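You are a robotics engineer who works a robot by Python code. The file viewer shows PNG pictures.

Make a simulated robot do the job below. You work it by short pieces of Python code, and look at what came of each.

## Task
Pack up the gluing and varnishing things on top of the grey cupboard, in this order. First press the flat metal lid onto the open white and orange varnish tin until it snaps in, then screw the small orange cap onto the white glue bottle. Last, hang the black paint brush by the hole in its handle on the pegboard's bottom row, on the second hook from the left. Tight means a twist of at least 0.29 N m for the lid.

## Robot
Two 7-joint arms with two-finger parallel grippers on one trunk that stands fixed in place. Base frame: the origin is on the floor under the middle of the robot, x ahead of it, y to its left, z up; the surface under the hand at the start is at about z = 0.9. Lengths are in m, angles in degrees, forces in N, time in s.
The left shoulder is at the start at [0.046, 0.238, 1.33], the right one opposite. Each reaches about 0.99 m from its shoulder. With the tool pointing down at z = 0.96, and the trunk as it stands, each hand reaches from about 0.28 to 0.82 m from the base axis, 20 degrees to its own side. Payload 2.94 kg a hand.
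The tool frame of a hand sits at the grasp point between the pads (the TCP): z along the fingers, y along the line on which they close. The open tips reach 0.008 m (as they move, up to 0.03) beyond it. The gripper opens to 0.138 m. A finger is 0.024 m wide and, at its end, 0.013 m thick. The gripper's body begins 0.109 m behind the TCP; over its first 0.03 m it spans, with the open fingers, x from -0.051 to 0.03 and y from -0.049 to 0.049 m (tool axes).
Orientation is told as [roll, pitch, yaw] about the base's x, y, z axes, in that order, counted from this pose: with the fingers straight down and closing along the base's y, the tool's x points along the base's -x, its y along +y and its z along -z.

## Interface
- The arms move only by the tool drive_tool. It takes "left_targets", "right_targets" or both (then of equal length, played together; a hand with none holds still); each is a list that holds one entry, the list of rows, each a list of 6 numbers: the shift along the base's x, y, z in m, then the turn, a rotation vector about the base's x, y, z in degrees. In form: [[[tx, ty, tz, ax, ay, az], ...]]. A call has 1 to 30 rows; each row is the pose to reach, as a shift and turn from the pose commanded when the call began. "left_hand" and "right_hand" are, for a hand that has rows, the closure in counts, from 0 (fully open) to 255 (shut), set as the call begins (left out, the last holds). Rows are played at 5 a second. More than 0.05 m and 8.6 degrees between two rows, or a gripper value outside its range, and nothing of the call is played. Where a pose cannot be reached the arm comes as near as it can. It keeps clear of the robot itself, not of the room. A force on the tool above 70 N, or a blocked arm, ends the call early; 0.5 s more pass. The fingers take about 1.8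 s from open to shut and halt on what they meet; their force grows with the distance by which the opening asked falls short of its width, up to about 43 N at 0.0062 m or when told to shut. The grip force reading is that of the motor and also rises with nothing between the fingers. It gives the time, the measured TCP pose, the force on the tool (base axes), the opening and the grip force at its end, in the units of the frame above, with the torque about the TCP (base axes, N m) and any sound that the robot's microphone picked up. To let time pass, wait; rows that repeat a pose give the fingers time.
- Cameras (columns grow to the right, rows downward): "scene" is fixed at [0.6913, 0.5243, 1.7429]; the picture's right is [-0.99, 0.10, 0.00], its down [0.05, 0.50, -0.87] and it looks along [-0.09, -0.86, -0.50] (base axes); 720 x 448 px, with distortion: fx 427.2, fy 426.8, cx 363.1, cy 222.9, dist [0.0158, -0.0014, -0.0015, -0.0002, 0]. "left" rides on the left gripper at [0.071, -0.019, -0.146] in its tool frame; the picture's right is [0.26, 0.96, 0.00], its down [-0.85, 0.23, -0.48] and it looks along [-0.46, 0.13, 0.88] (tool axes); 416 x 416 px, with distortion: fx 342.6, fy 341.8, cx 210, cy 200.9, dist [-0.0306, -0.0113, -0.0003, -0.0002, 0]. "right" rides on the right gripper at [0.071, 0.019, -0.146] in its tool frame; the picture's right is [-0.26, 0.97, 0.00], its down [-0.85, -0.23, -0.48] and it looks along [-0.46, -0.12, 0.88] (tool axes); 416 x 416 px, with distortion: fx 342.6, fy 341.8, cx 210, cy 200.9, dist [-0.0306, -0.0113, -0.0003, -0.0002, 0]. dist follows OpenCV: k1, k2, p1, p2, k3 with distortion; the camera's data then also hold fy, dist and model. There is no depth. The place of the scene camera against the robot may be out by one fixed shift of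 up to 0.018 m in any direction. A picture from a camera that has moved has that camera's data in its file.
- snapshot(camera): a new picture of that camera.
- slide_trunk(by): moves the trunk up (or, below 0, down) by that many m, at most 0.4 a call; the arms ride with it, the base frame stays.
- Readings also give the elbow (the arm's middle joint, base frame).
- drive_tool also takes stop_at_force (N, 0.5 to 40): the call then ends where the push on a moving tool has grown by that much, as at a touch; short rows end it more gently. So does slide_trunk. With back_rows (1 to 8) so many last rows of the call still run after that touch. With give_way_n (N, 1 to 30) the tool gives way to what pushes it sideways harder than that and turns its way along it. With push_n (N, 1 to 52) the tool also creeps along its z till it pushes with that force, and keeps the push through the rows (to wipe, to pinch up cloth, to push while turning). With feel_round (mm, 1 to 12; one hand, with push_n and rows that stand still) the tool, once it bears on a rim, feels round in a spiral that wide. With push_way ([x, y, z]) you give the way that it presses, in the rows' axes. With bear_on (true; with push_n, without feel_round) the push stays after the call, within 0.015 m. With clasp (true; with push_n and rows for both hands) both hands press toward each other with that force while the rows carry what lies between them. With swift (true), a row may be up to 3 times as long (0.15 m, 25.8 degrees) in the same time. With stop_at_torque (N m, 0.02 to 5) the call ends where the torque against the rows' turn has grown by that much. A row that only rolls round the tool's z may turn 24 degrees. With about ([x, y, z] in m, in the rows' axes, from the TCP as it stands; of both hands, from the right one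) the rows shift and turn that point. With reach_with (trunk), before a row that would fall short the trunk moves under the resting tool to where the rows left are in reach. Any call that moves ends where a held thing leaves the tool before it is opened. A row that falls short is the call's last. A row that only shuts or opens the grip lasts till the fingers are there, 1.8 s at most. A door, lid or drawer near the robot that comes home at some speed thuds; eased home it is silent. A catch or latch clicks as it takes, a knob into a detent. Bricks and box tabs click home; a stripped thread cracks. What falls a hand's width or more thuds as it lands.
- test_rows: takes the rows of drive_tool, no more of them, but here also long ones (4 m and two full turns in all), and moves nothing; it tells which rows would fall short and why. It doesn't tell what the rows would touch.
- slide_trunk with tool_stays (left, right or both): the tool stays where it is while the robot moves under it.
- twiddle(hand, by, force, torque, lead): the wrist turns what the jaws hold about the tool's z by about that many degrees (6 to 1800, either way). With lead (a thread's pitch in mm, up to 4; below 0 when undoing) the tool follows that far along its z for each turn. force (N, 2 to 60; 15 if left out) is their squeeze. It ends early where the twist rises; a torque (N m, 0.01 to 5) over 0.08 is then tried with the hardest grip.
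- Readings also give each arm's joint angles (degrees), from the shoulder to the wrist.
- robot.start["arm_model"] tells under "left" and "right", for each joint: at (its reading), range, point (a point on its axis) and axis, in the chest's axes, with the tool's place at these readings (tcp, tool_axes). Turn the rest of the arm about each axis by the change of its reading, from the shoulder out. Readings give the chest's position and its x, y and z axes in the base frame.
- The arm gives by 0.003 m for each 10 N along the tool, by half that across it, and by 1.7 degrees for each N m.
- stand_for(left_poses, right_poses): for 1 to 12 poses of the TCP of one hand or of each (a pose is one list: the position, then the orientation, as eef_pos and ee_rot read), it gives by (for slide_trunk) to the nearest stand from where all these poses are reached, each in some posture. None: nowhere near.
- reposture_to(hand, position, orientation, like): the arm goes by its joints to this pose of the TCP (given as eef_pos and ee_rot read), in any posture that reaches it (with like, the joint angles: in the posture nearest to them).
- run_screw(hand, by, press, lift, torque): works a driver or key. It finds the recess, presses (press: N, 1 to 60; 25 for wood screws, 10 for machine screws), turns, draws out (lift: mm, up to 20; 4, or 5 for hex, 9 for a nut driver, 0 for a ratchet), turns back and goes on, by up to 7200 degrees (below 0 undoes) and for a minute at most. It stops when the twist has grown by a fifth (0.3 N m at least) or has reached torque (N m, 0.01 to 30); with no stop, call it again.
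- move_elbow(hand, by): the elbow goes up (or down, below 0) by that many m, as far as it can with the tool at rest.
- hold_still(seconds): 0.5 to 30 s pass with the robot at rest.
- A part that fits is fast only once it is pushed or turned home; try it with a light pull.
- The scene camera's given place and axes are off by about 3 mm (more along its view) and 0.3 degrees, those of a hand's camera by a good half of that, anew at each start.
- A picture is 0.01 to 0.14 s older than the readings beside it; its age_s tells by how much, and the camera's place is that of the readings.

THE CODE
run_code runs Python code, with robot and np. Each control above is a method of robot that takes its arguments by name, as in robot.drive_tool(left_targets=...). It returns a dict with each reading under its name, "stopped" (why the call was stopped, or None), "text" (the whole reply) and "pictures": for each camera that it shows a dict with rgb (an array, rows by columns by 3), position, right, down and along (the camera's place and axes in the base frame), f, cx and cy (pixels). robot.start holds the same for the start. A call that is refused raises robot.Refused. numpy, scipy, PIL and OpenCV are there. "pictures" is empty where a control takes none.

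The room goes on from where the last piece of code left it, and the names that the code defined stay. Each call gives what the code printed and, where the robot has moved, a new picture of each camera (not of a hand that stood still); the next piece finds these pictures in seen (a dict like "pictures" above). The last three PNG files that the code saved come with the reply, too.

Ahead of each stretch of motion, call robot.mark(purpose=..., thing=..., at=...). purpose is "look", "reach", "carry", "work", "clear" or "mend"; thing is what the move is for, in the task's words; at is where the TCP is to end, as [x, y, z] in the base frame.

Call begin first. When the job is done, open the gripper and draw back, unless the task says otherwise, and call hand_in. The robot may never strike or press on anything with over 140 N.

Request:
begin()

```text
The code runs in /workdir/runs/start0.
time: 0.0
left_eef_pos: [0.4325, -0.0117, 1.5324]
left_ee_rot: [-0.1, 0.0, 0.0]
left_wrist_force: [1.0, -0.4, 1.2]
left_moment: [0.0, -0.03, 0.02]
left_grip_width: 0.138
left_finger_force: 0.1
left_joint angles: [139.2, 39.6, -71.6, 71.9, 137.2, -115.2, 77.4]
left_elbow: [0.282, 0.2643, 1.6222]
right_eef_pos: [0.4994, -0.4994, 1.543]
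right_ee_rot: [0.0, -0.1, 0.0]
right_wrist_force: [0.4, 0.1, 0.2]
right_moment: [0.0, -0.02, -0.04]
right_grip_width: 0.1382
right_finger_force: 0.0
right_joint angles: [144.3, 34.7, 111.2, 47.9, 38.3, 115.2, 122.2]
right_elbow: [0.2638, -0.2897, 1.6304]
trunk travel left (down, up): [-0.466, 0.269]
chest position: [0.0106, 0.0006, 1.2942]
chest axes: [[0.9996, -0.0002, -0.0295], [0.0002, 1.0, 0.0002], [0.0295, -0.0002, 0.9996]]
at 0 s; pictures: scene, right, left
```

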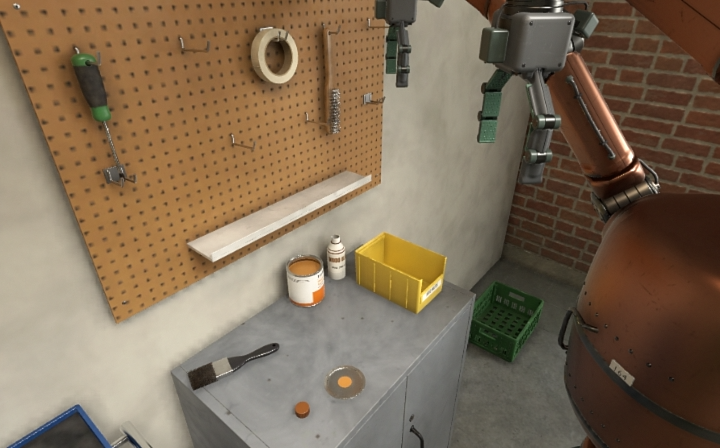

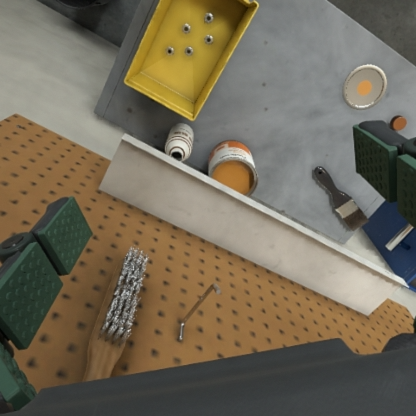

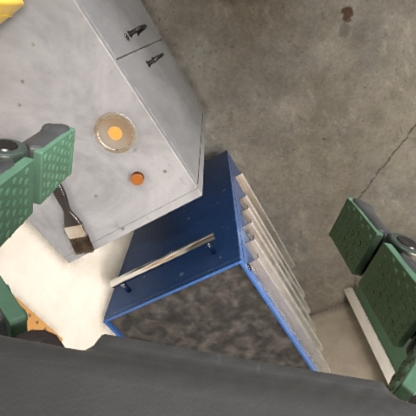

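```python
import numpy as np, cv2, json
from PIL import Image
S=robot.start
print(S.keys())
for k,v in S['pictures'].items():
    print(k,{a:(b if a!='rgb' else b.shape) for a,b in v.items()})
print(json.dumps(S['arm_model'],default=lambda o:np.array(o).tolist()))
for k,v in S['pictures'].items():
    Image.fromarray(v['rgb']).resize((v['rgb'].shape[1]*(2 if k=='scene' else 3),v['rgb'].shape[0]*(2 if k=='scene' else 3)),Image.BICUBIC).save(f'{k}0.png')
print([m for m in dir(robot) if not m.startswith('_')])
```

```text
dict_keys(['stopped', 'text', 'time', 'left_eef_pos', 'left_ee_rot', 'left_wrist_force', 'left_moment', 'left_grip_width', 'left_finger_force', 'left_joint angles', 'left_elbow', 'right_eef_pos', 'right_ee_rot', 'right_wrist_force', 'right_moment', 'right_grip_width', 'right_finger_force', 'right_joint angles', 'right_elbow', 'trunk travel left (down, up)', 'chest position', 'chest axes', 'pictures', 'arm_model'])
scene {'position': array([0.6913, 0.5243, 1.7429]), 'right': array([-0.9948,  0.1018,  0.    ]), 'down': array([ 0.0509,  0.4968, -0.8664]), 'along': array([-0.0882, -0.8619, -0.4993]), 'f': 427.2, 'cx': 363.1, 'cy': 222.9, 'fy': 426.8, 'dist': array([ 0.0158, -0.0014, -0.0015, -0.0002,  0.    ]), 'model': 'radial', 'age_s': 0.037, 'rgb': (448, 720, 3)}
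right {'position': array([ 0.4283, -0.4807,  1.6886]), 'right': array([ 2.621e-01,  9.651e-01, -6.000e-04]), 'down': array([ 0.8485, -0.2301,  0.4766]), 'along': array([ 0.4598, -0.1254, -0.8791]), 'f': 342.6, 'cx': 210.0, 'cy': 200.9, 'fy': 341.8, 'dist': array([-0.0306, -0.0113, -0.0003, -0.0002,  0.    ]), 'model': 'radial', 'age_s': 0.053, 'rgb': (416, 416, 3)}
left {'position': array([ 0.3602, -0.0307,  1.6791]), 'right': array([-0.2634,  0.9647, -0.0017]), 'down': array([0.848 , 0.2324, 0.4763]), 'along': array([ 0.4599,  0.124 , -0.8793]), 'f': 342.6, 'cx': 210.0, 'cy': 200.9, 'fy': 341.8, 'dist': array([-0.0306, -0.0113, -0.0003, -0.0002,  0.    ]), 'model': 'radial', 'age_s': 0.023, 'rgb': (416, 416, 3)}
{"left": {"at": [139.2, 39.62, -71.61, 71.93, 137.19, -115.17, 77.42], "range": [[-66.0, 170.0], [-23.0, 147.0], [-147.0, 147.0], [2.0, 144.0], [-164.0, 164.0], [-115.0, 115.0], [-172.0, 172.0]], "point": [[0.0196, 0.1752, 0.0001], [0.0339, 0.2378, 0.0368], [0.1017, 0.2556, 0.1245], [0.2599, 0.2659, 0.3357], [0.2985, 0.1827, 0.405], [0.4059, -0.0104, 0.5085], [0.4076, -0.0105, 0.4535]], "axis": [[0.0001, -0.9554, -0.2953], [-0.7572, -0.1929, 0.624], [-0.6037, -0.1578, -0.7814], [0.7972, -0.1224, -0.5912], [-0.1851, 0.8826, -0.4323], [-0.9753, -0.2188, -0.029], [-0.03, 0.0014, 0.9995]], "slides": [false, false, false, false, false, false, false], "tcp": [0.4136, -0.0108, 0.2516], "tool_axes": [[-0.9995, -0.001, -0.03], [-0.0009, 1.0, -0.0014], [0.03, -0.0014, -0.9995]]}, "right": {"at": [144.34, 34.65, 111.22, 47.95, 38.29, 115.16, 122.2], "range": [[-66.0, 170.0], [-23.0, 147.0], [-147.0, 147.0], [2.0, 144.0], [-164.0, 164.0], [-115.0, 115.0], [-172.0, 172.0]], "point": [[0.0196, -0.1747, 0.0002], [0.0324, -0.2369, 0.038], [0.0948, -0.2433, 0.1312], [0.2446, -0.2894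, 0.3436], [0.3069, -0.3547, 0.415], [0.4726, -0.4996, 0.52], [0.4743, -0.4997, 0.4651]], "axis": [[-0.0001, -0.9553, 0.2957], [0.8127, -0.1724, -0.5567], [0.5559, -0.0575, 0.8293], [0.8209, 0.1953, -0.5367], [0.4696, -0.7655, 0.4398], [0.8457, 0.5332, 0.0249], [0.0298, -0.0005, -0.9996]], "slides": [false, false, false, false, false, false, false], "tcp": [0.4803, -0.4998, 0.2631], "tool_axes": [[-0.9996, -0.0003, -0.0298], [-0.0003, 1.0, -0.0005], [0.0298, -0.0005, -0.9996]]}}
['Refused', 'start']
at 0 s; pictures: scene0.png, right0.png, left0.png
```

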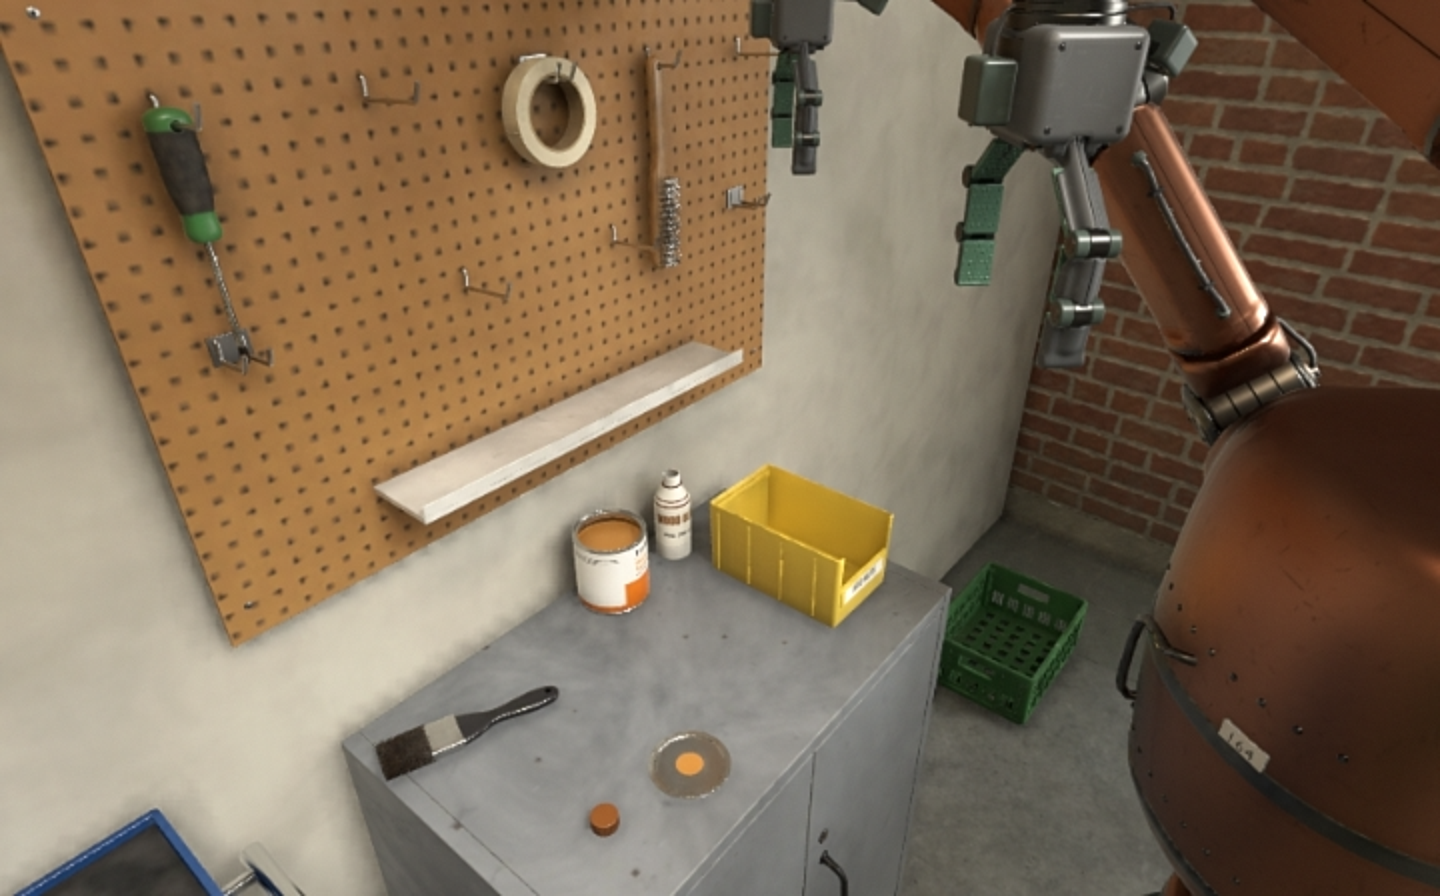

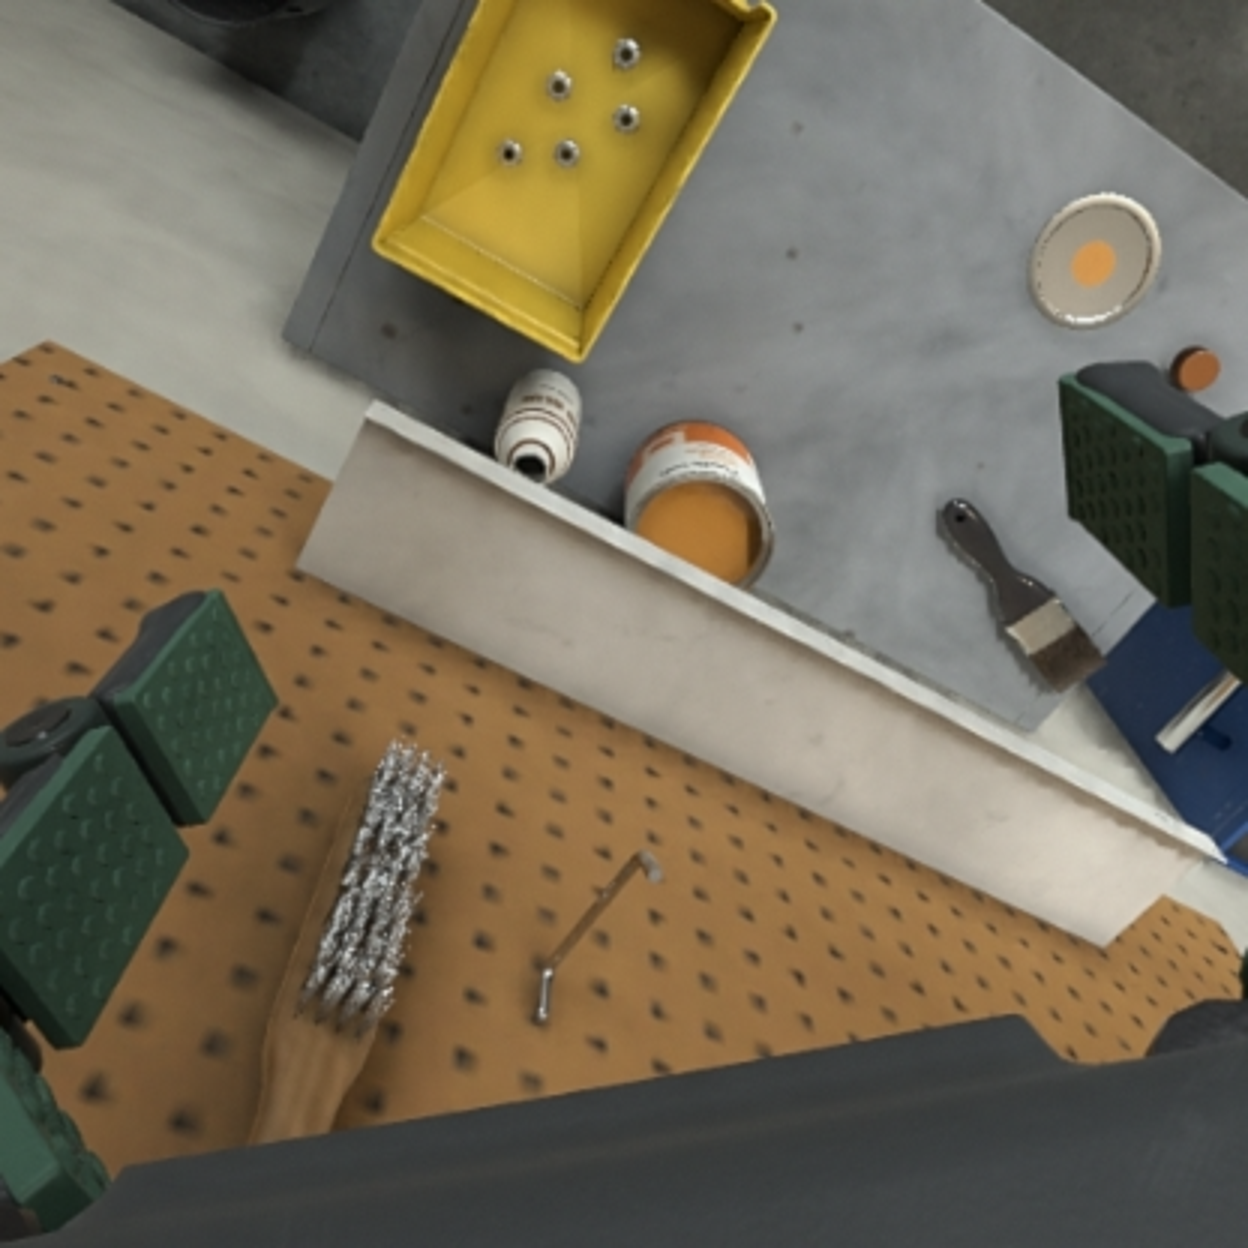

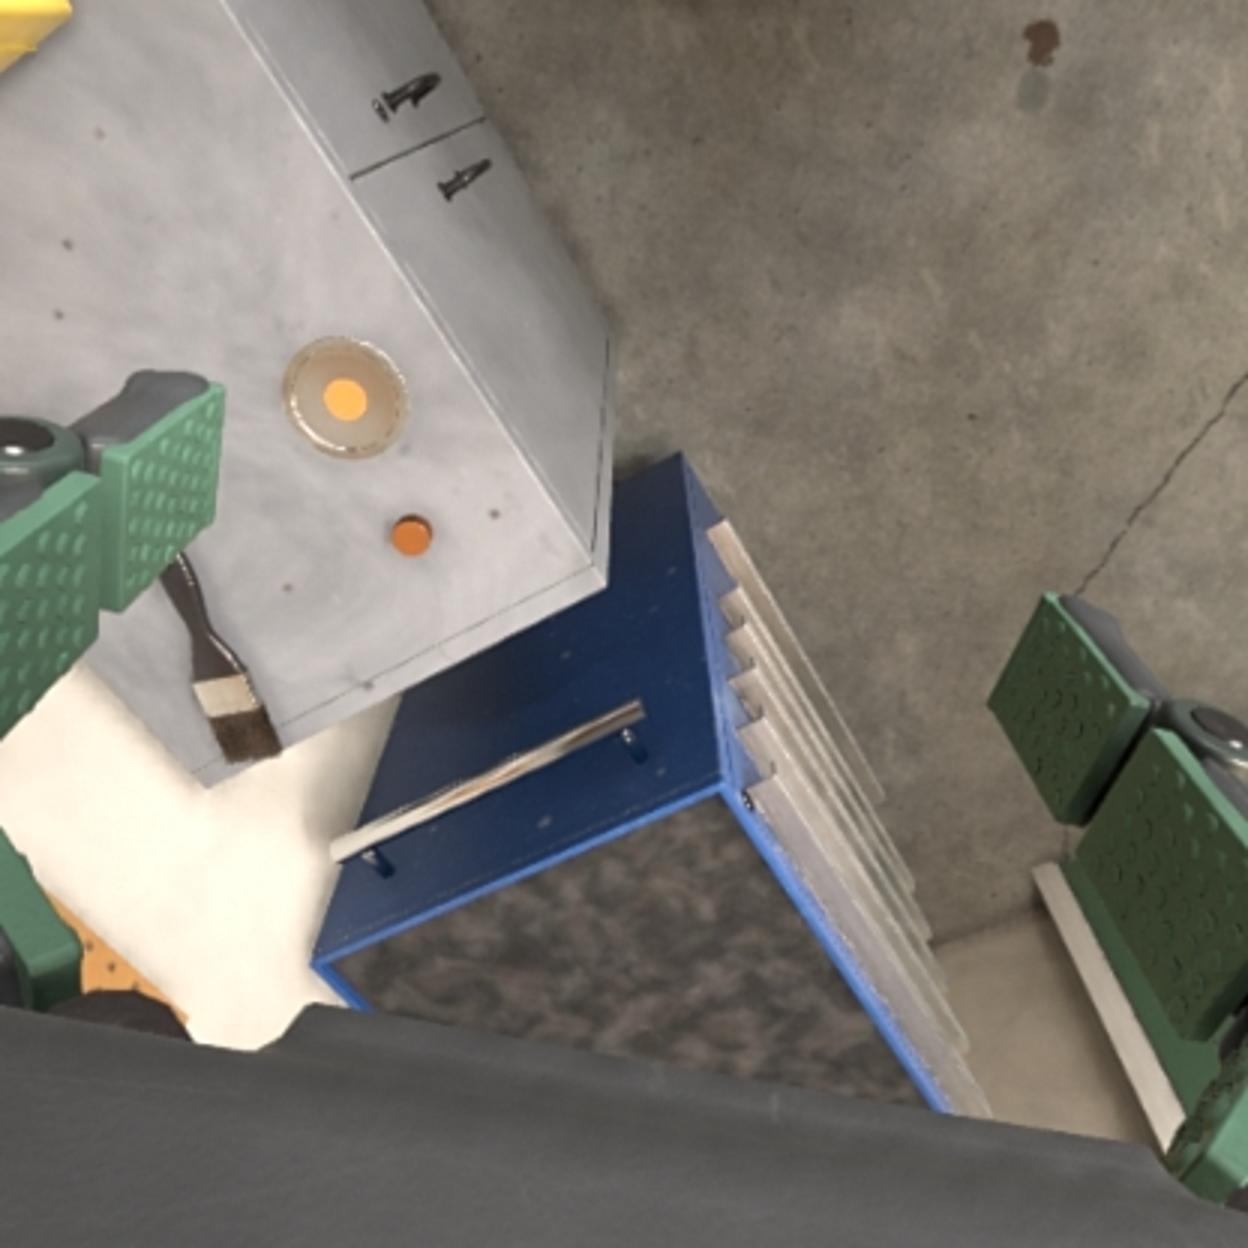

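```python
from scipy.spatial.transform import Rotation as Rot
from scipy.optimize import least_squares
from PIL import ImageDraw
np.set_printoptions(precision=4,suppress=True,linewidth=160)
def Kof(c): return np.array([[c['f'],0,c['cx']],[0,c.get('fy',c['f']),c['cy']],[0,0,1.]])
def Rof(c): return np.array([c['right'],c['down'],c['along']])
def ray(c,uv):
    p=cv2.undistortPoints(np.array([[uv]],float),Kof(c),np.array(c['dist'],float))[0,0]
    d=Rof(c).T@np.array([p[0],p[1],1.]); return np.array(c['position'],float),d/np.linalg.norm(d)
def proj(c,P):
    P=np.atleast_2d(np.array(P,float)); q=(P-c['position'])@Rof(c).T
    uv,_=cv2.projectPoints(q,np.zeros(3),np.zeros(3),Kof(c),np.array(c['dist'],float)); uv=uv[:,0]
    return uv if len(uv)>1 else uv[0]
def onz(c,uv,z):
    o,d=ray(c,uv); return o+d*(z-o[2])/d[2]
def onplane(c,uv,p0,n):
    o,d=ray(c,uv); return o+d*np.dot(np.array(p0)-o,n)/np.dot(d,n)
def tri(*obs):
    A=np.zeros((3,3));b=np.zeros(3)
    for c,uv in obs:
        o,d=ray(c,uv);M=np.eye(3)-np.outer(d,d);A+=M;b+=M@o
    P=np.linalg.solve(A,b)
    return P,[np.round(proj(c,P)-uv,1).tolist() for c,uv in obs]
def crop(c,x0,y0,x1,y1,name,sc=None,pts=None,step=10,lines=None,gamma=1):
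    rgb=c['rgb'] if isinstance(c,dict) else c
    if gamma!=1: rgb=(255*(rgb/255.)**gamma)
    rgb=np.clip(rgb,0,255).astype(np.uint8)
    if sc is None: sc=max(1,int(1100/max(x1-x0,y1-y0)))
    im=Image.fromarray(rgb).crop((x0,y0,x1,y1)).resize(((x1-x0)*sc,(y1-y0)*sc),Image.BICUBIC)
    d=ImageDraw.Draw(im)
    T=lambda u,v:((u-x0+.5)*sc,(v-y0+.5)*sc)
    for x in range((x0//step+1)*step,x1,step):
        X=T(x,0)[0]; d.line([(X,0),(X,8)],fill=(255,255,0)); d.text((X-8,10),str(x),fill=(0,255,255))
        for y in range((y0//step+1)*step,y1,step):
            Y=T(0,y)[1]; d.point([(X,Y),(X+1,Y),(X,Y+1),(X+1,Y+1)],fill=(0,255,255))
    for y in range((y0//step+1)*step,y1,step):
        Y=T(0,y)[1]; d.line([(0,Y),(8,Y)],fill=(255,255,0)); d.text((10,Y-5),str(y),fill=(0,255,255))
    if pts is not None:
        for p in np.atleast_2d(pts):
            X,Y=T(*p); d.ellipse([X-2,Y-2,X+2,Y+2],outline=(255,0,0))
    if lines:
        for L in lines: d.line([T(*p) for p in L],fill=(255,0,255))
    im.save(name)
P0=S['pictures']; sc0,r0,l0=P0['scene'],P0['right'],P0['left']
def avgsnap(cam,n=6):
    cs=[robot.snapshot(camera=cam)['pictures'][cam] for i in range(n)]
    c=dict(cs[-1]); c['rgb']=np.mean([x['rgb'].astype(float) for x in cs],0).round().astype(np.uint8); return c
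sc0=avgsnap('scene'); r0=avgsnap('right'); l0=avgsnap('left')
crop(sc0,270,220,380,320,'a.png')
crop(sc0,170,320,380,430,'b.png')
crop(sc0,80,70,400,210,'c.png',step=20,sc=4)
```

```text
at 0 s; pictures: a.png, b.png, c.png
```

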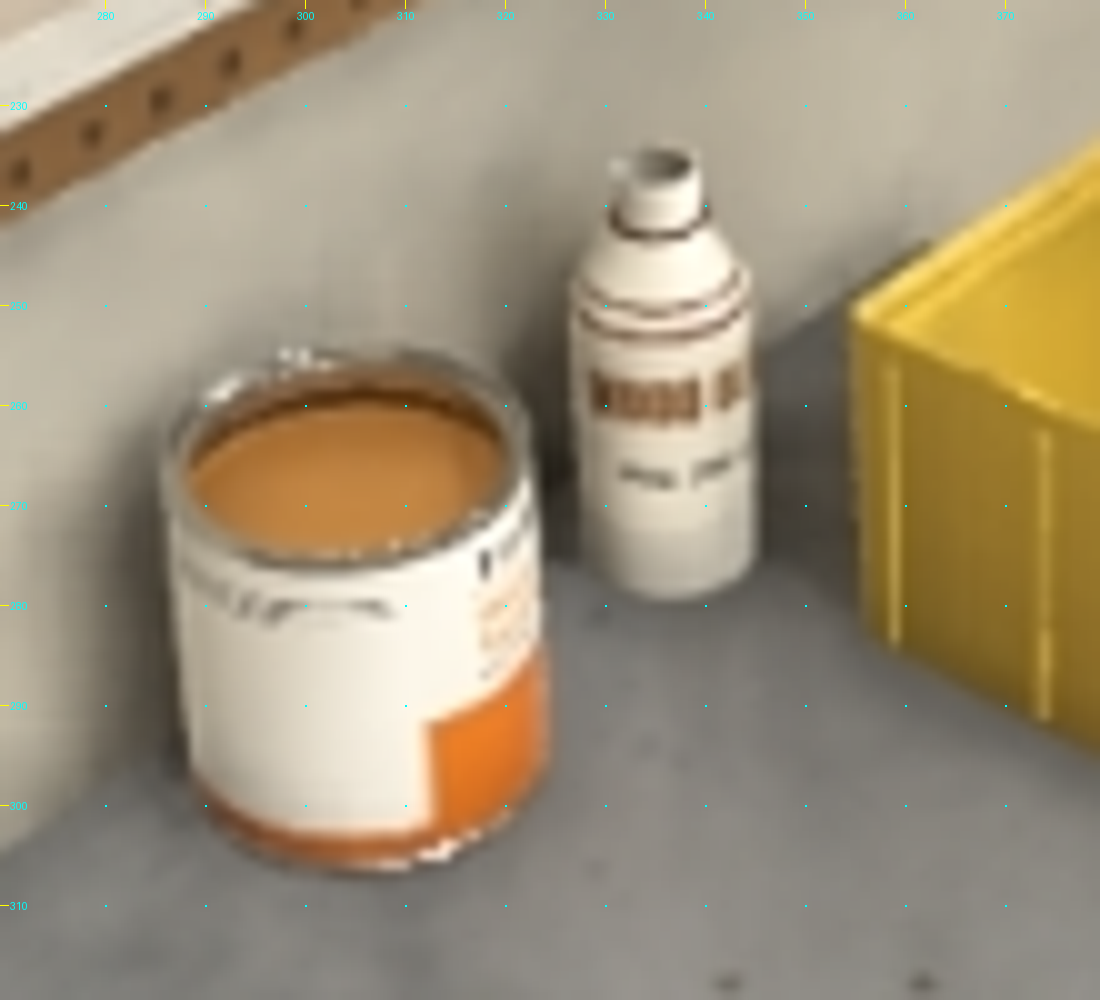

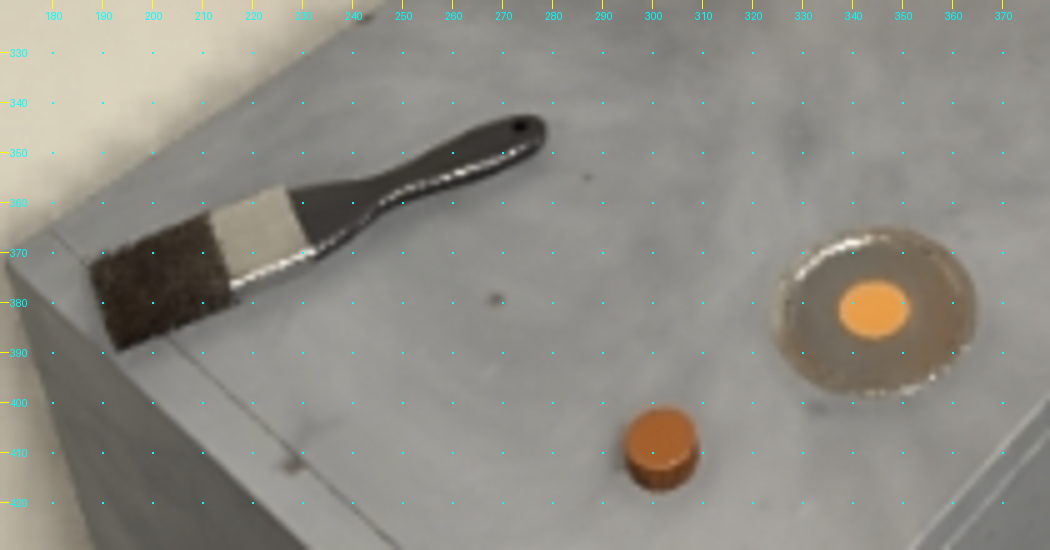

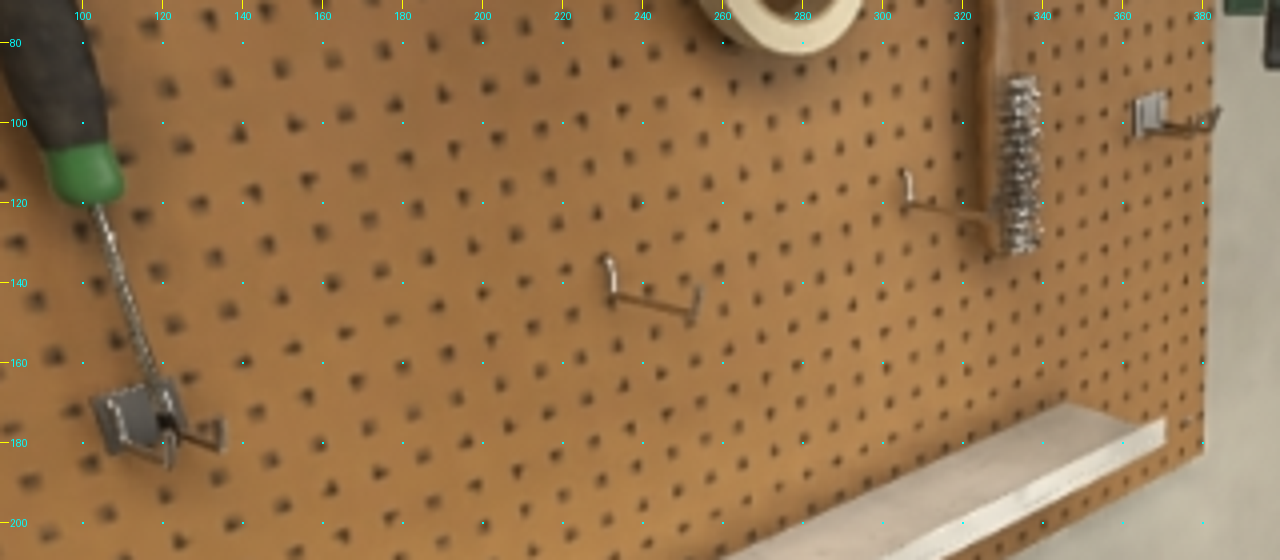

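```python
crop(r0,140,100,280,220,'a.png')
crop(r0,240,20,416,260,'b.png')
crop(l0,0,30,220,280,'c.png')
```

```text
at 0 s; pictures: a.png, b.png, c.png
```

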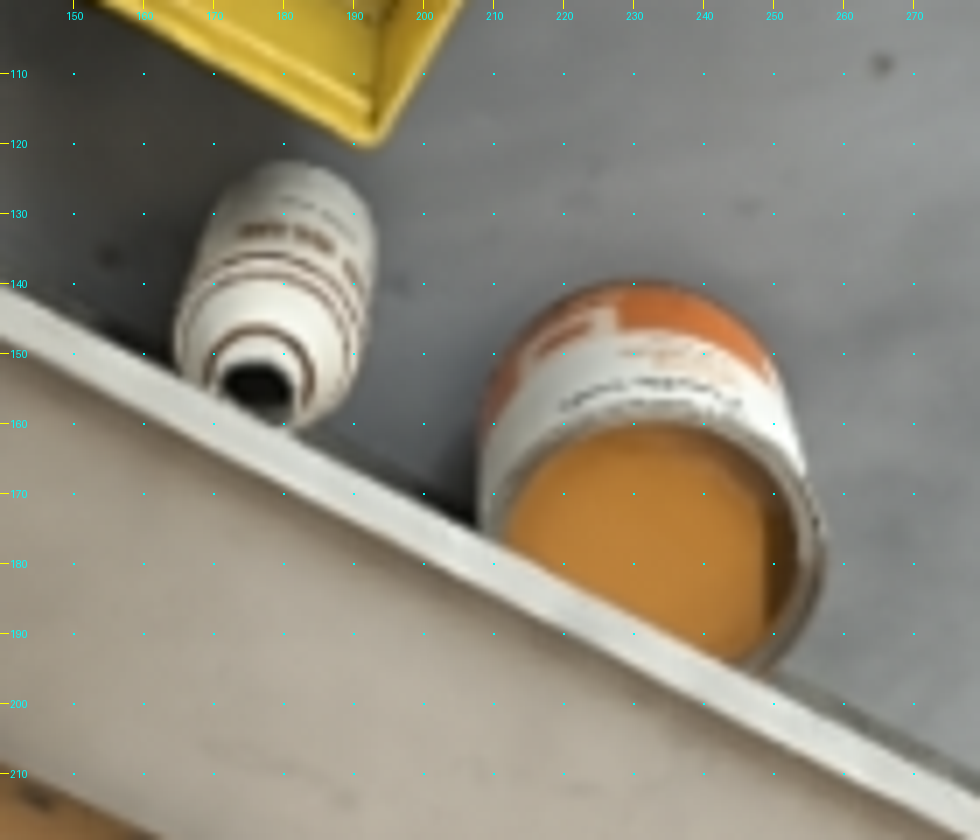

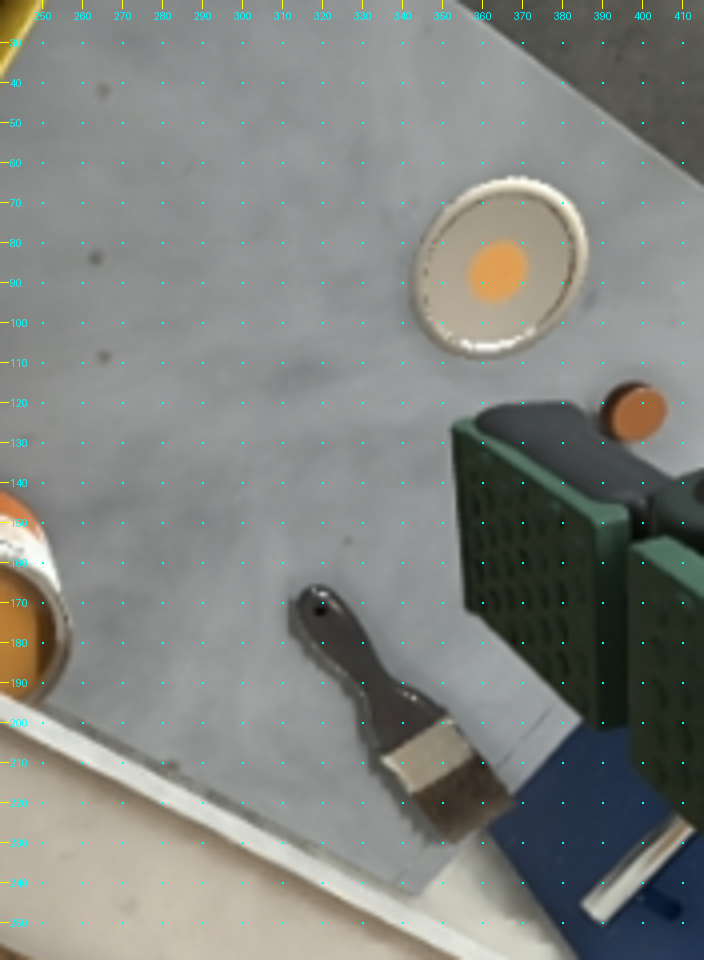

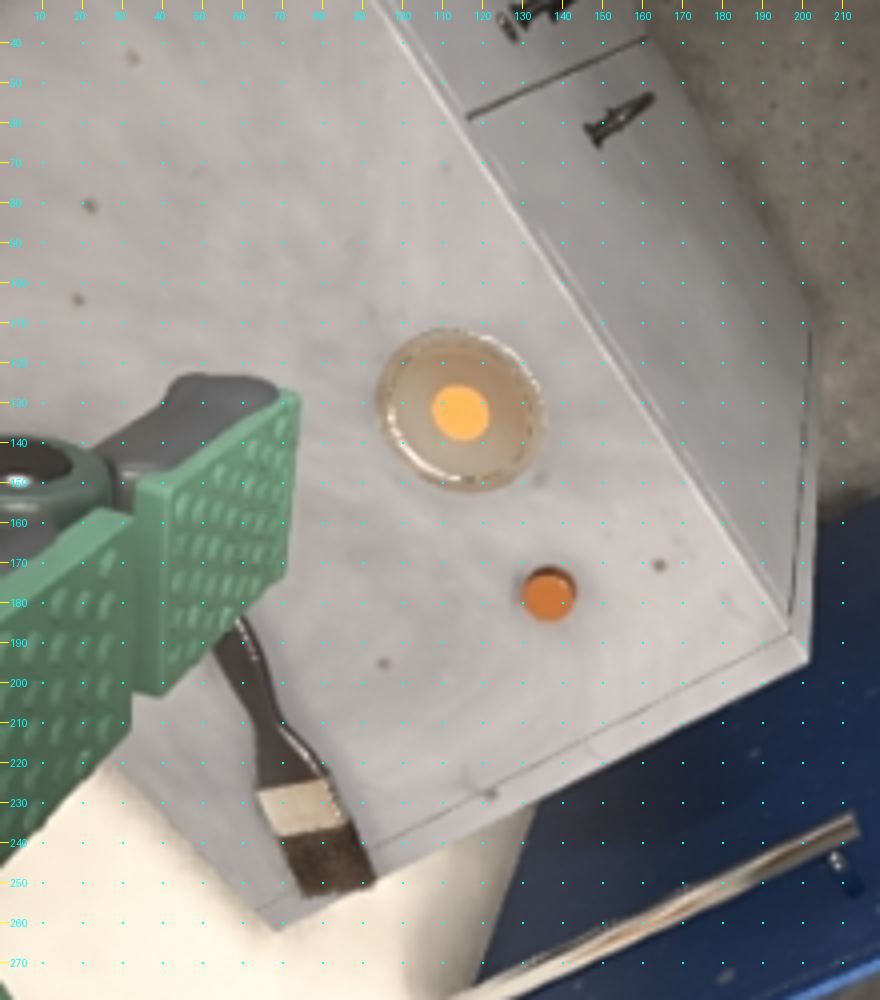

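```python
obs={'lid':dict(r=(363.8,87.3),l=(114.5,132.6),s=(344.2,381.3)),
'cap':dict(r=(399.3,122.7),l=(136.5,178.7),s=(301.8,407.3)),
'sp1':dict(r=(263.3,83.8),l=(21.9,80.9),s=(361.6,317.8)),
'sp2':dict(r=(265.4,108.6),l=(19.0,104.5),s=(342.2,317.9)),
'sp3':dict(r=(265.3,42.1),l=(32.6,44.0)),
'sp4':dict(l=(95.4,195.3),s=(268.6,379.2)),
'sp5':dict(l=(122,227.8),s=(228,412.5)),
'hole':dict(r=(319.5,171.5),s=(273.6,344.6)),
'corner':dict(r=(343.5,243.5),l=(68.5,262),s=(170.3,371.5)),
'neck':dict(r=(176,155.8),s=(335.2,235.9)),
'tin':dict(r=(232.5,178.5),s=(304.3,265)),
'fer1':dict(r=(334.5,208.7),l=(63.6,227.3),s=(226.3,356.3)),
'fer2':dict(r=(342,218),l=(68.3,238.8),s=(210.8,361.6)),
'ybox':dict(r=(192.5,119.8),s=(355,250.5)),
}
C={'r':r0,'l':l0,'s':sc0}
for k,o in obs.items():
    if 'r' in o and 'l' in o: print(k,'rl',tri((r0,o['r']),(l0,o['l'])))
    print(k,'all',tri(*[(C[a],b) for a,b in o.items()]))
```

```text
lid rl (array([ 0.6512, -0.1847,  0.8995]), [[0.0, -0.0], [-0.0, 0.0]])
lid all (array([ 0.6581, -0.1842,  0.8892]), [[-1.4, 2.1], [0.9, 1.5], [2.8, 0.1]])
cap rl (array([ 0.7495, -0.1136,  0.9121]), [[-0.0, -0.1], [-0.0, 0.2]])
cap all (array([ 0.7579, -0.1121,  0.9017]), [[-1.5, 1.9], [0.8, 1.5], [3.0, 0.3]])
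sp1 rl (array([ 0.5871, -0.4012,  0.897 ]), [[0.1, 0.1], [-0.0, -0.2]])
sp1 all (array([ 0.5932, -0.4035,  0.8874]), [[-1.0, 2.4], [1.0, 1.6], [2.6, 0.2]])
sp2 rl (array([ 0.6428, -0.4072,  0.8959]), [[0.1, 0.1], [-0.0, -0.1]])
sp2 all (array([ 0.6494, -0.4095,  0.8865]), [[-1.0, 2.1], [0.9, 1.5], [2.5, 0.3]])
sp3 rl (array([ 0.5039, -0.3806,  0.8975]), [[0.0, 0.1], [-0.0, -0.1]])
sp3 all (array([ 0.5039, -0.3806,  0.8975]), [[0.0, 0.1], [-0.0, -0.1]])
sp4 all (array([ 0.8473, -0.217 ,  0.8776]), [[-1.0, 1.1], [1.1, 1.1]])
sp5 all (array([ 0.9315, -0.1337,  0.8762]), [[-0.9, 1.0], [1.1, 1.1]])
hole all (array([ 0.837 , -0.3073,  0.9023]), [[-0.0, 2.4], [2.1, 0.9]])
corner rl (array([ 1.0761, -0.2637,  0.894 ]), [[-0.1, -0.2], [-0.0, 0.2]])
corner all (array([ 1.0896, -0.2638,  0.8826]), [[-1.1, 1.2], [1.0, 1.3], [2.4, 0.5]])
neck all (array([ 0.6567, -0.6144,  1.0383]), [[0.0, 3.1], [1.8, 0.7]])
tin all (array([ 0.7533, -0.5178,  1.002 ]), [[-0.0, 3.0], [2.0, 0.9]])
fer1 rl (array([ 0.9465, -0.281 ,  0.9065]), [[0.1, 0.1], [0.0, -0.1]])
fer1 all (array([ 0.9541, -0.2816,  0.9006]), [[-0.6, 1.5], [0.4, 0.9], [2.1, 0.7]])
fer2 rl (array([ 0.9787, -0.265 ,  0.9098]), [[0.1, 0.1], [0.0, -0.1]])
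fer2 all (array([ 0.988 , -0.2655,  0.9027]), [[-0.7, 1.7], [0.5, 1.0], [2.5, 0.9]])
ybox all (array([ 0.5999, -0.5638,  1.0141]), [[0.0, 2.7], [1.6, 0.5]])
at 0 s; pictures: none, as the robot has not moved
```

```python
common=[k for k,o in obs.items() if len(o)==3]
PP={k:tri((r0,obs[k]['r']),(l0,obs[k]['l']))[0] for k in common}
def adj(c,x):
    c=dict(c); R=Rot.from_rotvec(x[3:6]).as_matrix(); c['position']=np.array(c['position'])+x[:3]
    for a in('right','down','along'): c[a]=R@np.array(c[a])
    return c
def res(x):
    c=adj(sc0,x); r=[(proj(c,PP[k])-obs[k]['s'])/0.5 for k in common]
    return np.concatenate(r+[x[:3]/0.012,x[3:]/np.radians(0.3)])
f=least_squares(res,np.zeros(6)); XS=f.x; print(XS[:3],np.degrees(XS[3:]),f.fun)
sc=adj(sc0,XS); C['s']=sc
for k,o in obs.items(): print(k,tri(*[(C[a],b) for a,b in o.items()]))
crop(r0,60,110,416,360,'a.png',step=20)
crop(sc0,100,150,400,340,'b.png',step=20,sc=4)
crop(sc0,360,0,600,200,'c.png',step=20,sc=5)
```

```text
[-0.0108 -0.008   0.0028] [0.1395 0.2453 0.0558] [ 0.1373 -0.7521  0.5794 -1.0992  0.6102  0.1469  0.3153  0.2434  1.3018 -2.1687 -2.2693  2.1901 -0.5807  1.6301 -0.8987 -0.6635  0.2337  0.4649  0.8177
  0.1861]
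lid (array([ 0.6514, -0.1845,  0.8987]), [[-0.1, -0.0], [0.1, 0.1], [-0.0, -0.1]])
cap (array([ 0.7501, -0.1133,  0.911 ]), [[-0.1, -0.1], [0.1, 0.2], [0.1, -0.1]])
sp1 (array([ 0.5874, -0.4014,  0.897 ]), [[0.0, 0.3], [-0.1, -0.0], [0.2, 0.1]])
sp2 (array([ 0.6429, -0.4072,  0.8962]), [[0.0, 0.2], [-0.1, -0.0], [0.1, 0.0]])
sp3 (array([ 0.5039, -0.3806,  0.8975]), [[0.0, 0.1], [-0.0, -0.1]])
sp4 (array([ 0.8331, -0.211 ,  0.8953]), [[-0.1, 0.1], [0.1, 0.1]])
sp5 (array([ 0.916 , -0.1298,  0.8929]), [[-0.0, 0.0], [0.0, 0.0]])
hole (array([ 0.827 , -0.3083,  0.9106]), [[0.0, 0.3], [0.3, 0.1]])
corner (array([ 1.0781, -0.2635,  0.8915]), [[-0.2, -0.2], [0.3, 0.2], [-0.0, -0.2]])
neck (array([ 0.6488, -0.6111,  1.0469]), [[0.0, 0.6], [0.4, 0.1]])
tin (array([ 0.7441, -0.5161,  1.0104]), [[0.0, 0.8], [0.5, 0.2]])
fer1 (array([ 0.944 , -0.2811,  0.9097]), [[0.3, -0.1], [-0.4, -0.3], [-0.3, 0.1]])
fer2 (array([ 0.9776, -0.2652,  0.9116]), [[0.2, 0.2], [-0.3, -0.1], [0.1, 0.2]])
ybox (array([ 0.5927, -0.5613,  1.0227]), [[0.0, 0.1], [0.0, -0.0]])
at 0 s; pictures: a.png, b.png, c.png
```

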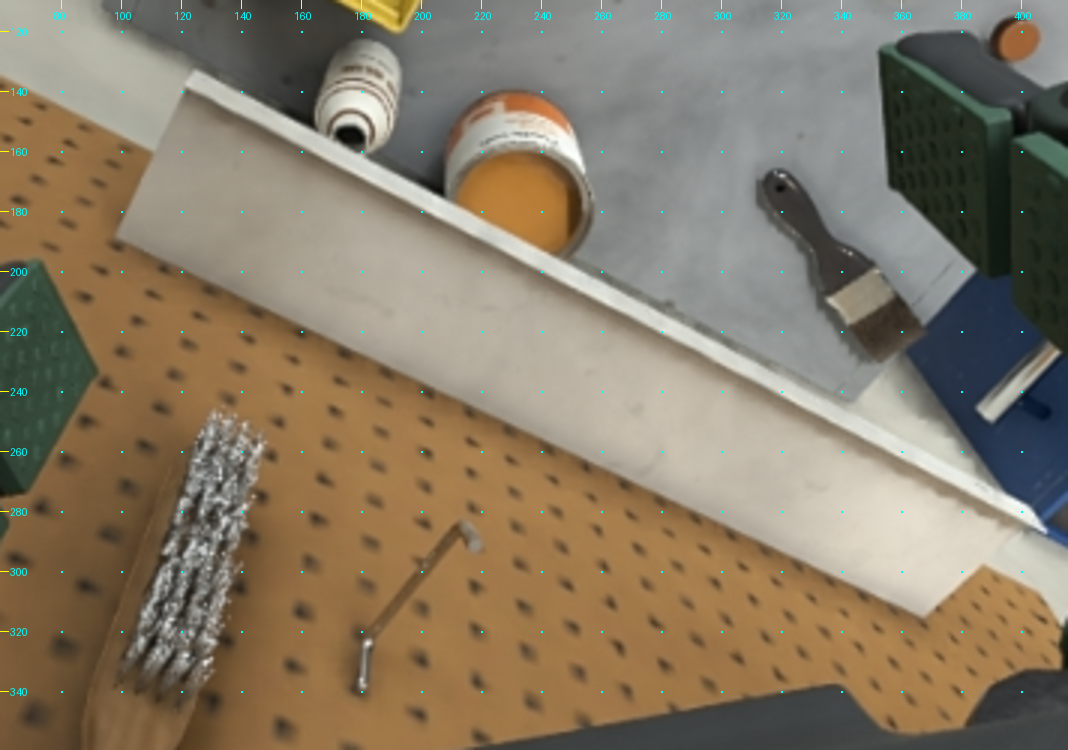

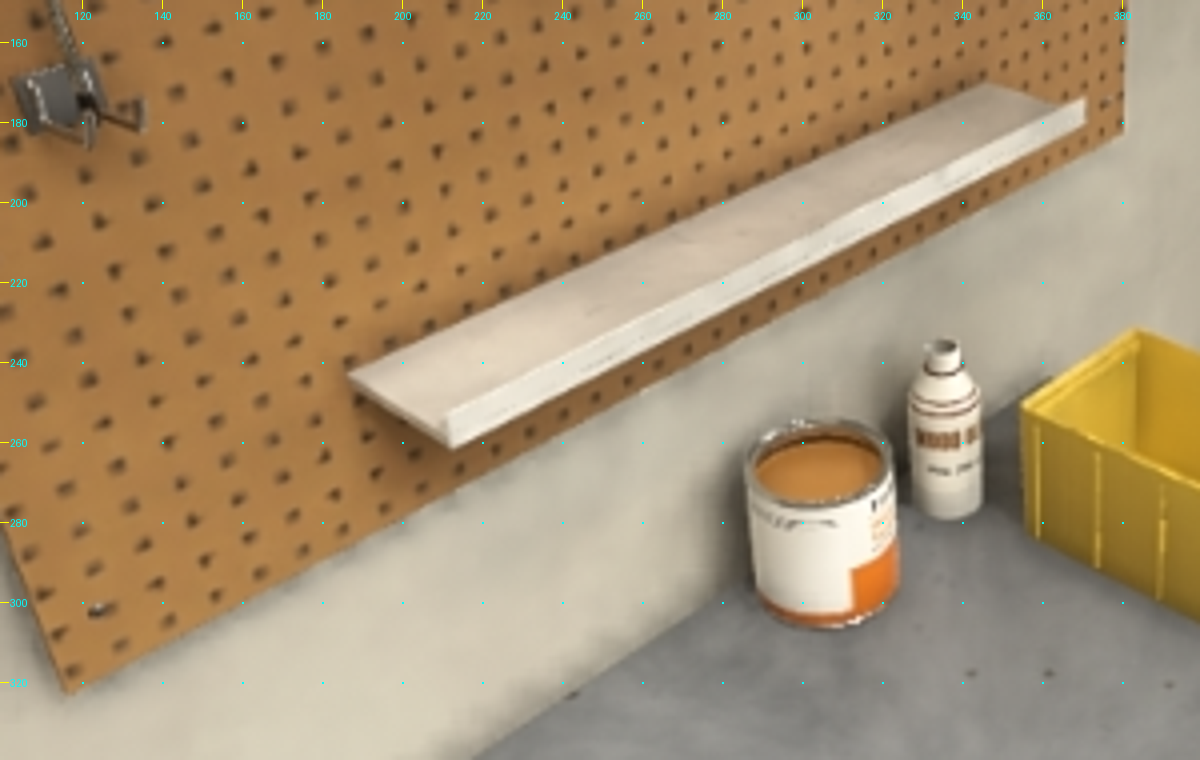

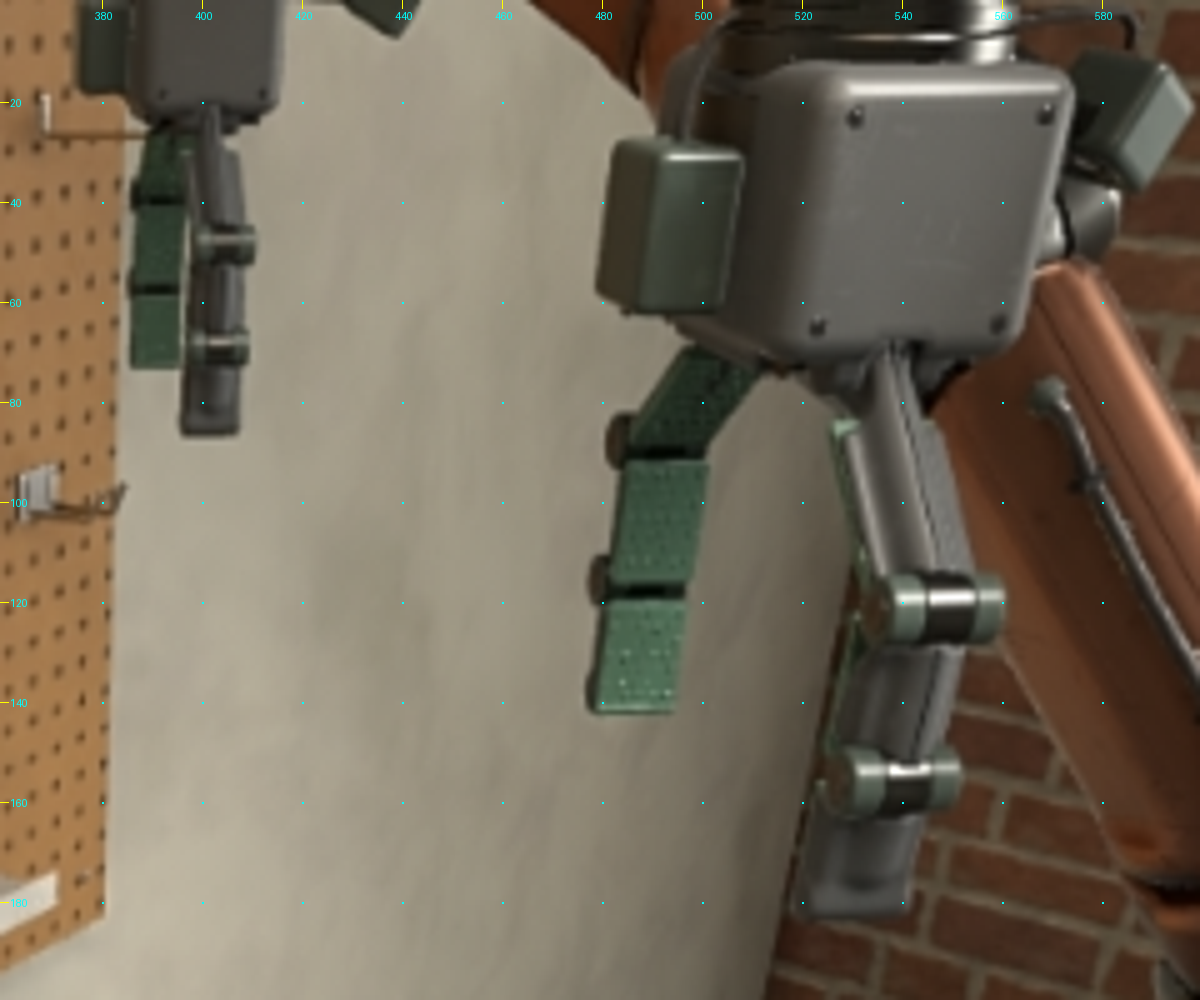

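```python
o2={'shelfLback':dict(r=(367.5,315),s=(186.5,242.8)),
'shelfRback':dict(r=(98.5,188),s=(346.5,170.3)),
'shelfLfront':dict(r=(408.5,286),s=(211.5,252)),
'shelfRfront':dict(r=(124,133),s=(370.6,173.9)),
'h3base':dict(r=(181.8,323.5),s=(306.6,120.3)),
'h3top':dict(r=(180,339),s=(305.5,112)),
'h3bend':dict(r=(214.5,284.5),s=(325.5,124.3)),
'boardBL':dict(r=(387.5,298),s=(117,323)),
'boardBR':dict(r=(16,113),s=(380.3,182.3)),
}
Q={}
for k,o in o2.items():
    Q[k],e=tri(*[(C[a],b) for a,b in o.items()]); print(k,Q[k],e)
u=Q['shelfLback']-Q['shelfRback'];print(np.degrees(np.arctan2(u[1],u[0])))
u=Q['boardBL']-Q['boardBR'];print(np.degrees(np.arctan2(u[1],u[0])))
# table edges
for n,c,uv in [('FL',l0,(201.5,194.5)),('F',l0,(116,58.5)),('BL',l0,(68.5,262)),('BR',r0,(93.5,112)),('FR',sc,(475.5,294.5))]:
    print(n,onz(c,uv,0.897))
```

```text
shelfLback [ 0.9881 -0.3225  1.2265] [[0.1, 0.4], [0.3, 0.2]]
shelfRback [ 0.6055 -0.7039  1.2255] [[-0.0, 0.3], [0.1, 0.0]]
shelfLfront [ 0.9174 -0.2547  1.2424] [[0.1, 0.8], [0.5, 0.4]]
shelfRfront [ 0.5358 -0.6303  1.2413] [[0.2, 3.2], [1.4, 0.5]]
h3base [ 0.7143 -0.5914  1.4174] [[-0.0, 0.5], [0.1, 0.1]]
h3top [ 0.7154 -0.5923  1.4384] [[-0.1, 1.2], [0.3, 0.3]]
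h3bend [ 0.6658 -0.5406  1.4207] [[-0.0, 1.3], [0.4, 0.3]]
boardBL [ 1.128  -0.2236  1.0852] [[0.6, 4.5], [4.1, 2.9]]
boardBR [ 0.4795 -0.8316  1.1212] [[0.1, 0.8], [0.4, 0.1]]
44.90326700600255
43.15267760889059
FL [0.7569 0.0536 0.897 ]
F [ 0.4882 -0.205   0.897 ]
BL [ 1.0725 -0.2628  0.897 ]
BR [ 0.5452 -0.7925  0.897 ]
FR [ 0.2289 -0.4713  0.897 ]
at 0 s; pictures: none, as the robot has not moved
```

```python
U=np.array([1,1,0])/2**.5; N=np.array([-1,1,0])/2**.5; Z=np.array([0,0,1.])
def W(p): p=np.array(p); return np.stack([p@U,p@N,p[...,2]],-1)
def B(a,b,z): return a*U+b*N+z*Z
def circ(p,r,n=60,ax=Z):
    t=np.linspace(0,2*np.pi,n); ax=np.array(ax)/np.linalg.norm(ax); e1=np.cross(ax,[1,0.01,0.02]);e1/=np.linalg.norm(e1);e2=np.cross(ax,e1)
    return np.array(p)+r*(np.outer(np.cos(t),e1)+np.outer(np.sin(t),e2))
for n,uv in [('h2base',(233,143)),('h2top',(231,134)),('h3base',(306.6,120.3)),('h1',(116,176)),('h4',(367,101)),('top2',(183,49)),('tape',(265,30)),('boardBL',(117,323)),('boardBR',(380.3,182.3))]:
    print(n,W(onplane(sc,uv,B(0,-0.9235,0),N)))
h2=onplane(sc,(233,143),B(0,-0.9235,0),N)
for uv in [(252.3,148),(254.5,141)]: print('h2',W(onplane(sc,uv,h2,U)))
print('bristle',tri((r0,(352,230)),(l0,(75,253)),(sc,(187.3,371))),tri((r0,(368,219.5)),(l0,(93.5,250)),(sc,(191.5,386))))
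for n,a,b in [('ybBR',(124.5,81),(384,232.3)),('ybFL',(258,4),(417,280))]: print(n,W(tri((r0,a),(sc,b))[0]))
tin=np.array([0.7441,-0.5161,1.0104]); neck=np.array([0.6488,-0.6111,1.0469]); lid=np.array([0.6513,-0.1846,0.902]); cap=np.array([0.7498,-0.1135,0.912])
ZT=0.896
L3=[circ(tin,0.055),circ([*tin[:2],ZT],0.055),circ(neck,0.0135),circ([*neck[:2],ZT],0.028),circ([*neck[:2],1.005],0.028),circ(lid,0.05),circ(cap,0.017),circ([*cap[:2],ZT],0.017)]
crop(sc,270,220,380,320,'a.png',lines=[proj(sc,L) for L in L3])
crop(r0,150,50,416,210,'b.png',lines=[proj(r0,L) for L in L3],sc=5)
crop(sc,280,350,380,430,'c.png',lines=[proj(sc,L) for L in L3])
```

```text
h2base [ 0.316  -0.9235  1.4181]
h2top [ 0.3175 -0.9235  1.4392]
h3base [ 0.0871 -0.9235  1.4179]
h1 [ 0.5705 -0.9235  1.4233]
h4 [-0.1641 -0.9235  1.4193]
top2 [ 0.3912 -0.9235  1.622 ]
tape [ 0.1928 -0.9235  1.64  ]
boardBL [ 0.6525 -0.9235  1.1224]
boardBR [-0.242  -0.9235  1.1251]
h2 [ 0.316  -0.8545  1.4227]
h2 [ 0.316  -0.8435  1.4408]
bristle (array([ 1.0263, -0.2427,  0.909 ]), [[-0.4, 0.5], [0.2, 0.7], [1.1, 0.4]]) (array([ 1.0054, -0.1963,  0.9065]), [[-0.0, 0.4], [-0.7, 1.0], [1.4, 1.2]])
ybBR [-0.1237 -0.815   1.0195]
ybFL [ 0.0247 -0.5873  1.0241]
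at 0 s; pictures: a.png, b.png, c.png
```

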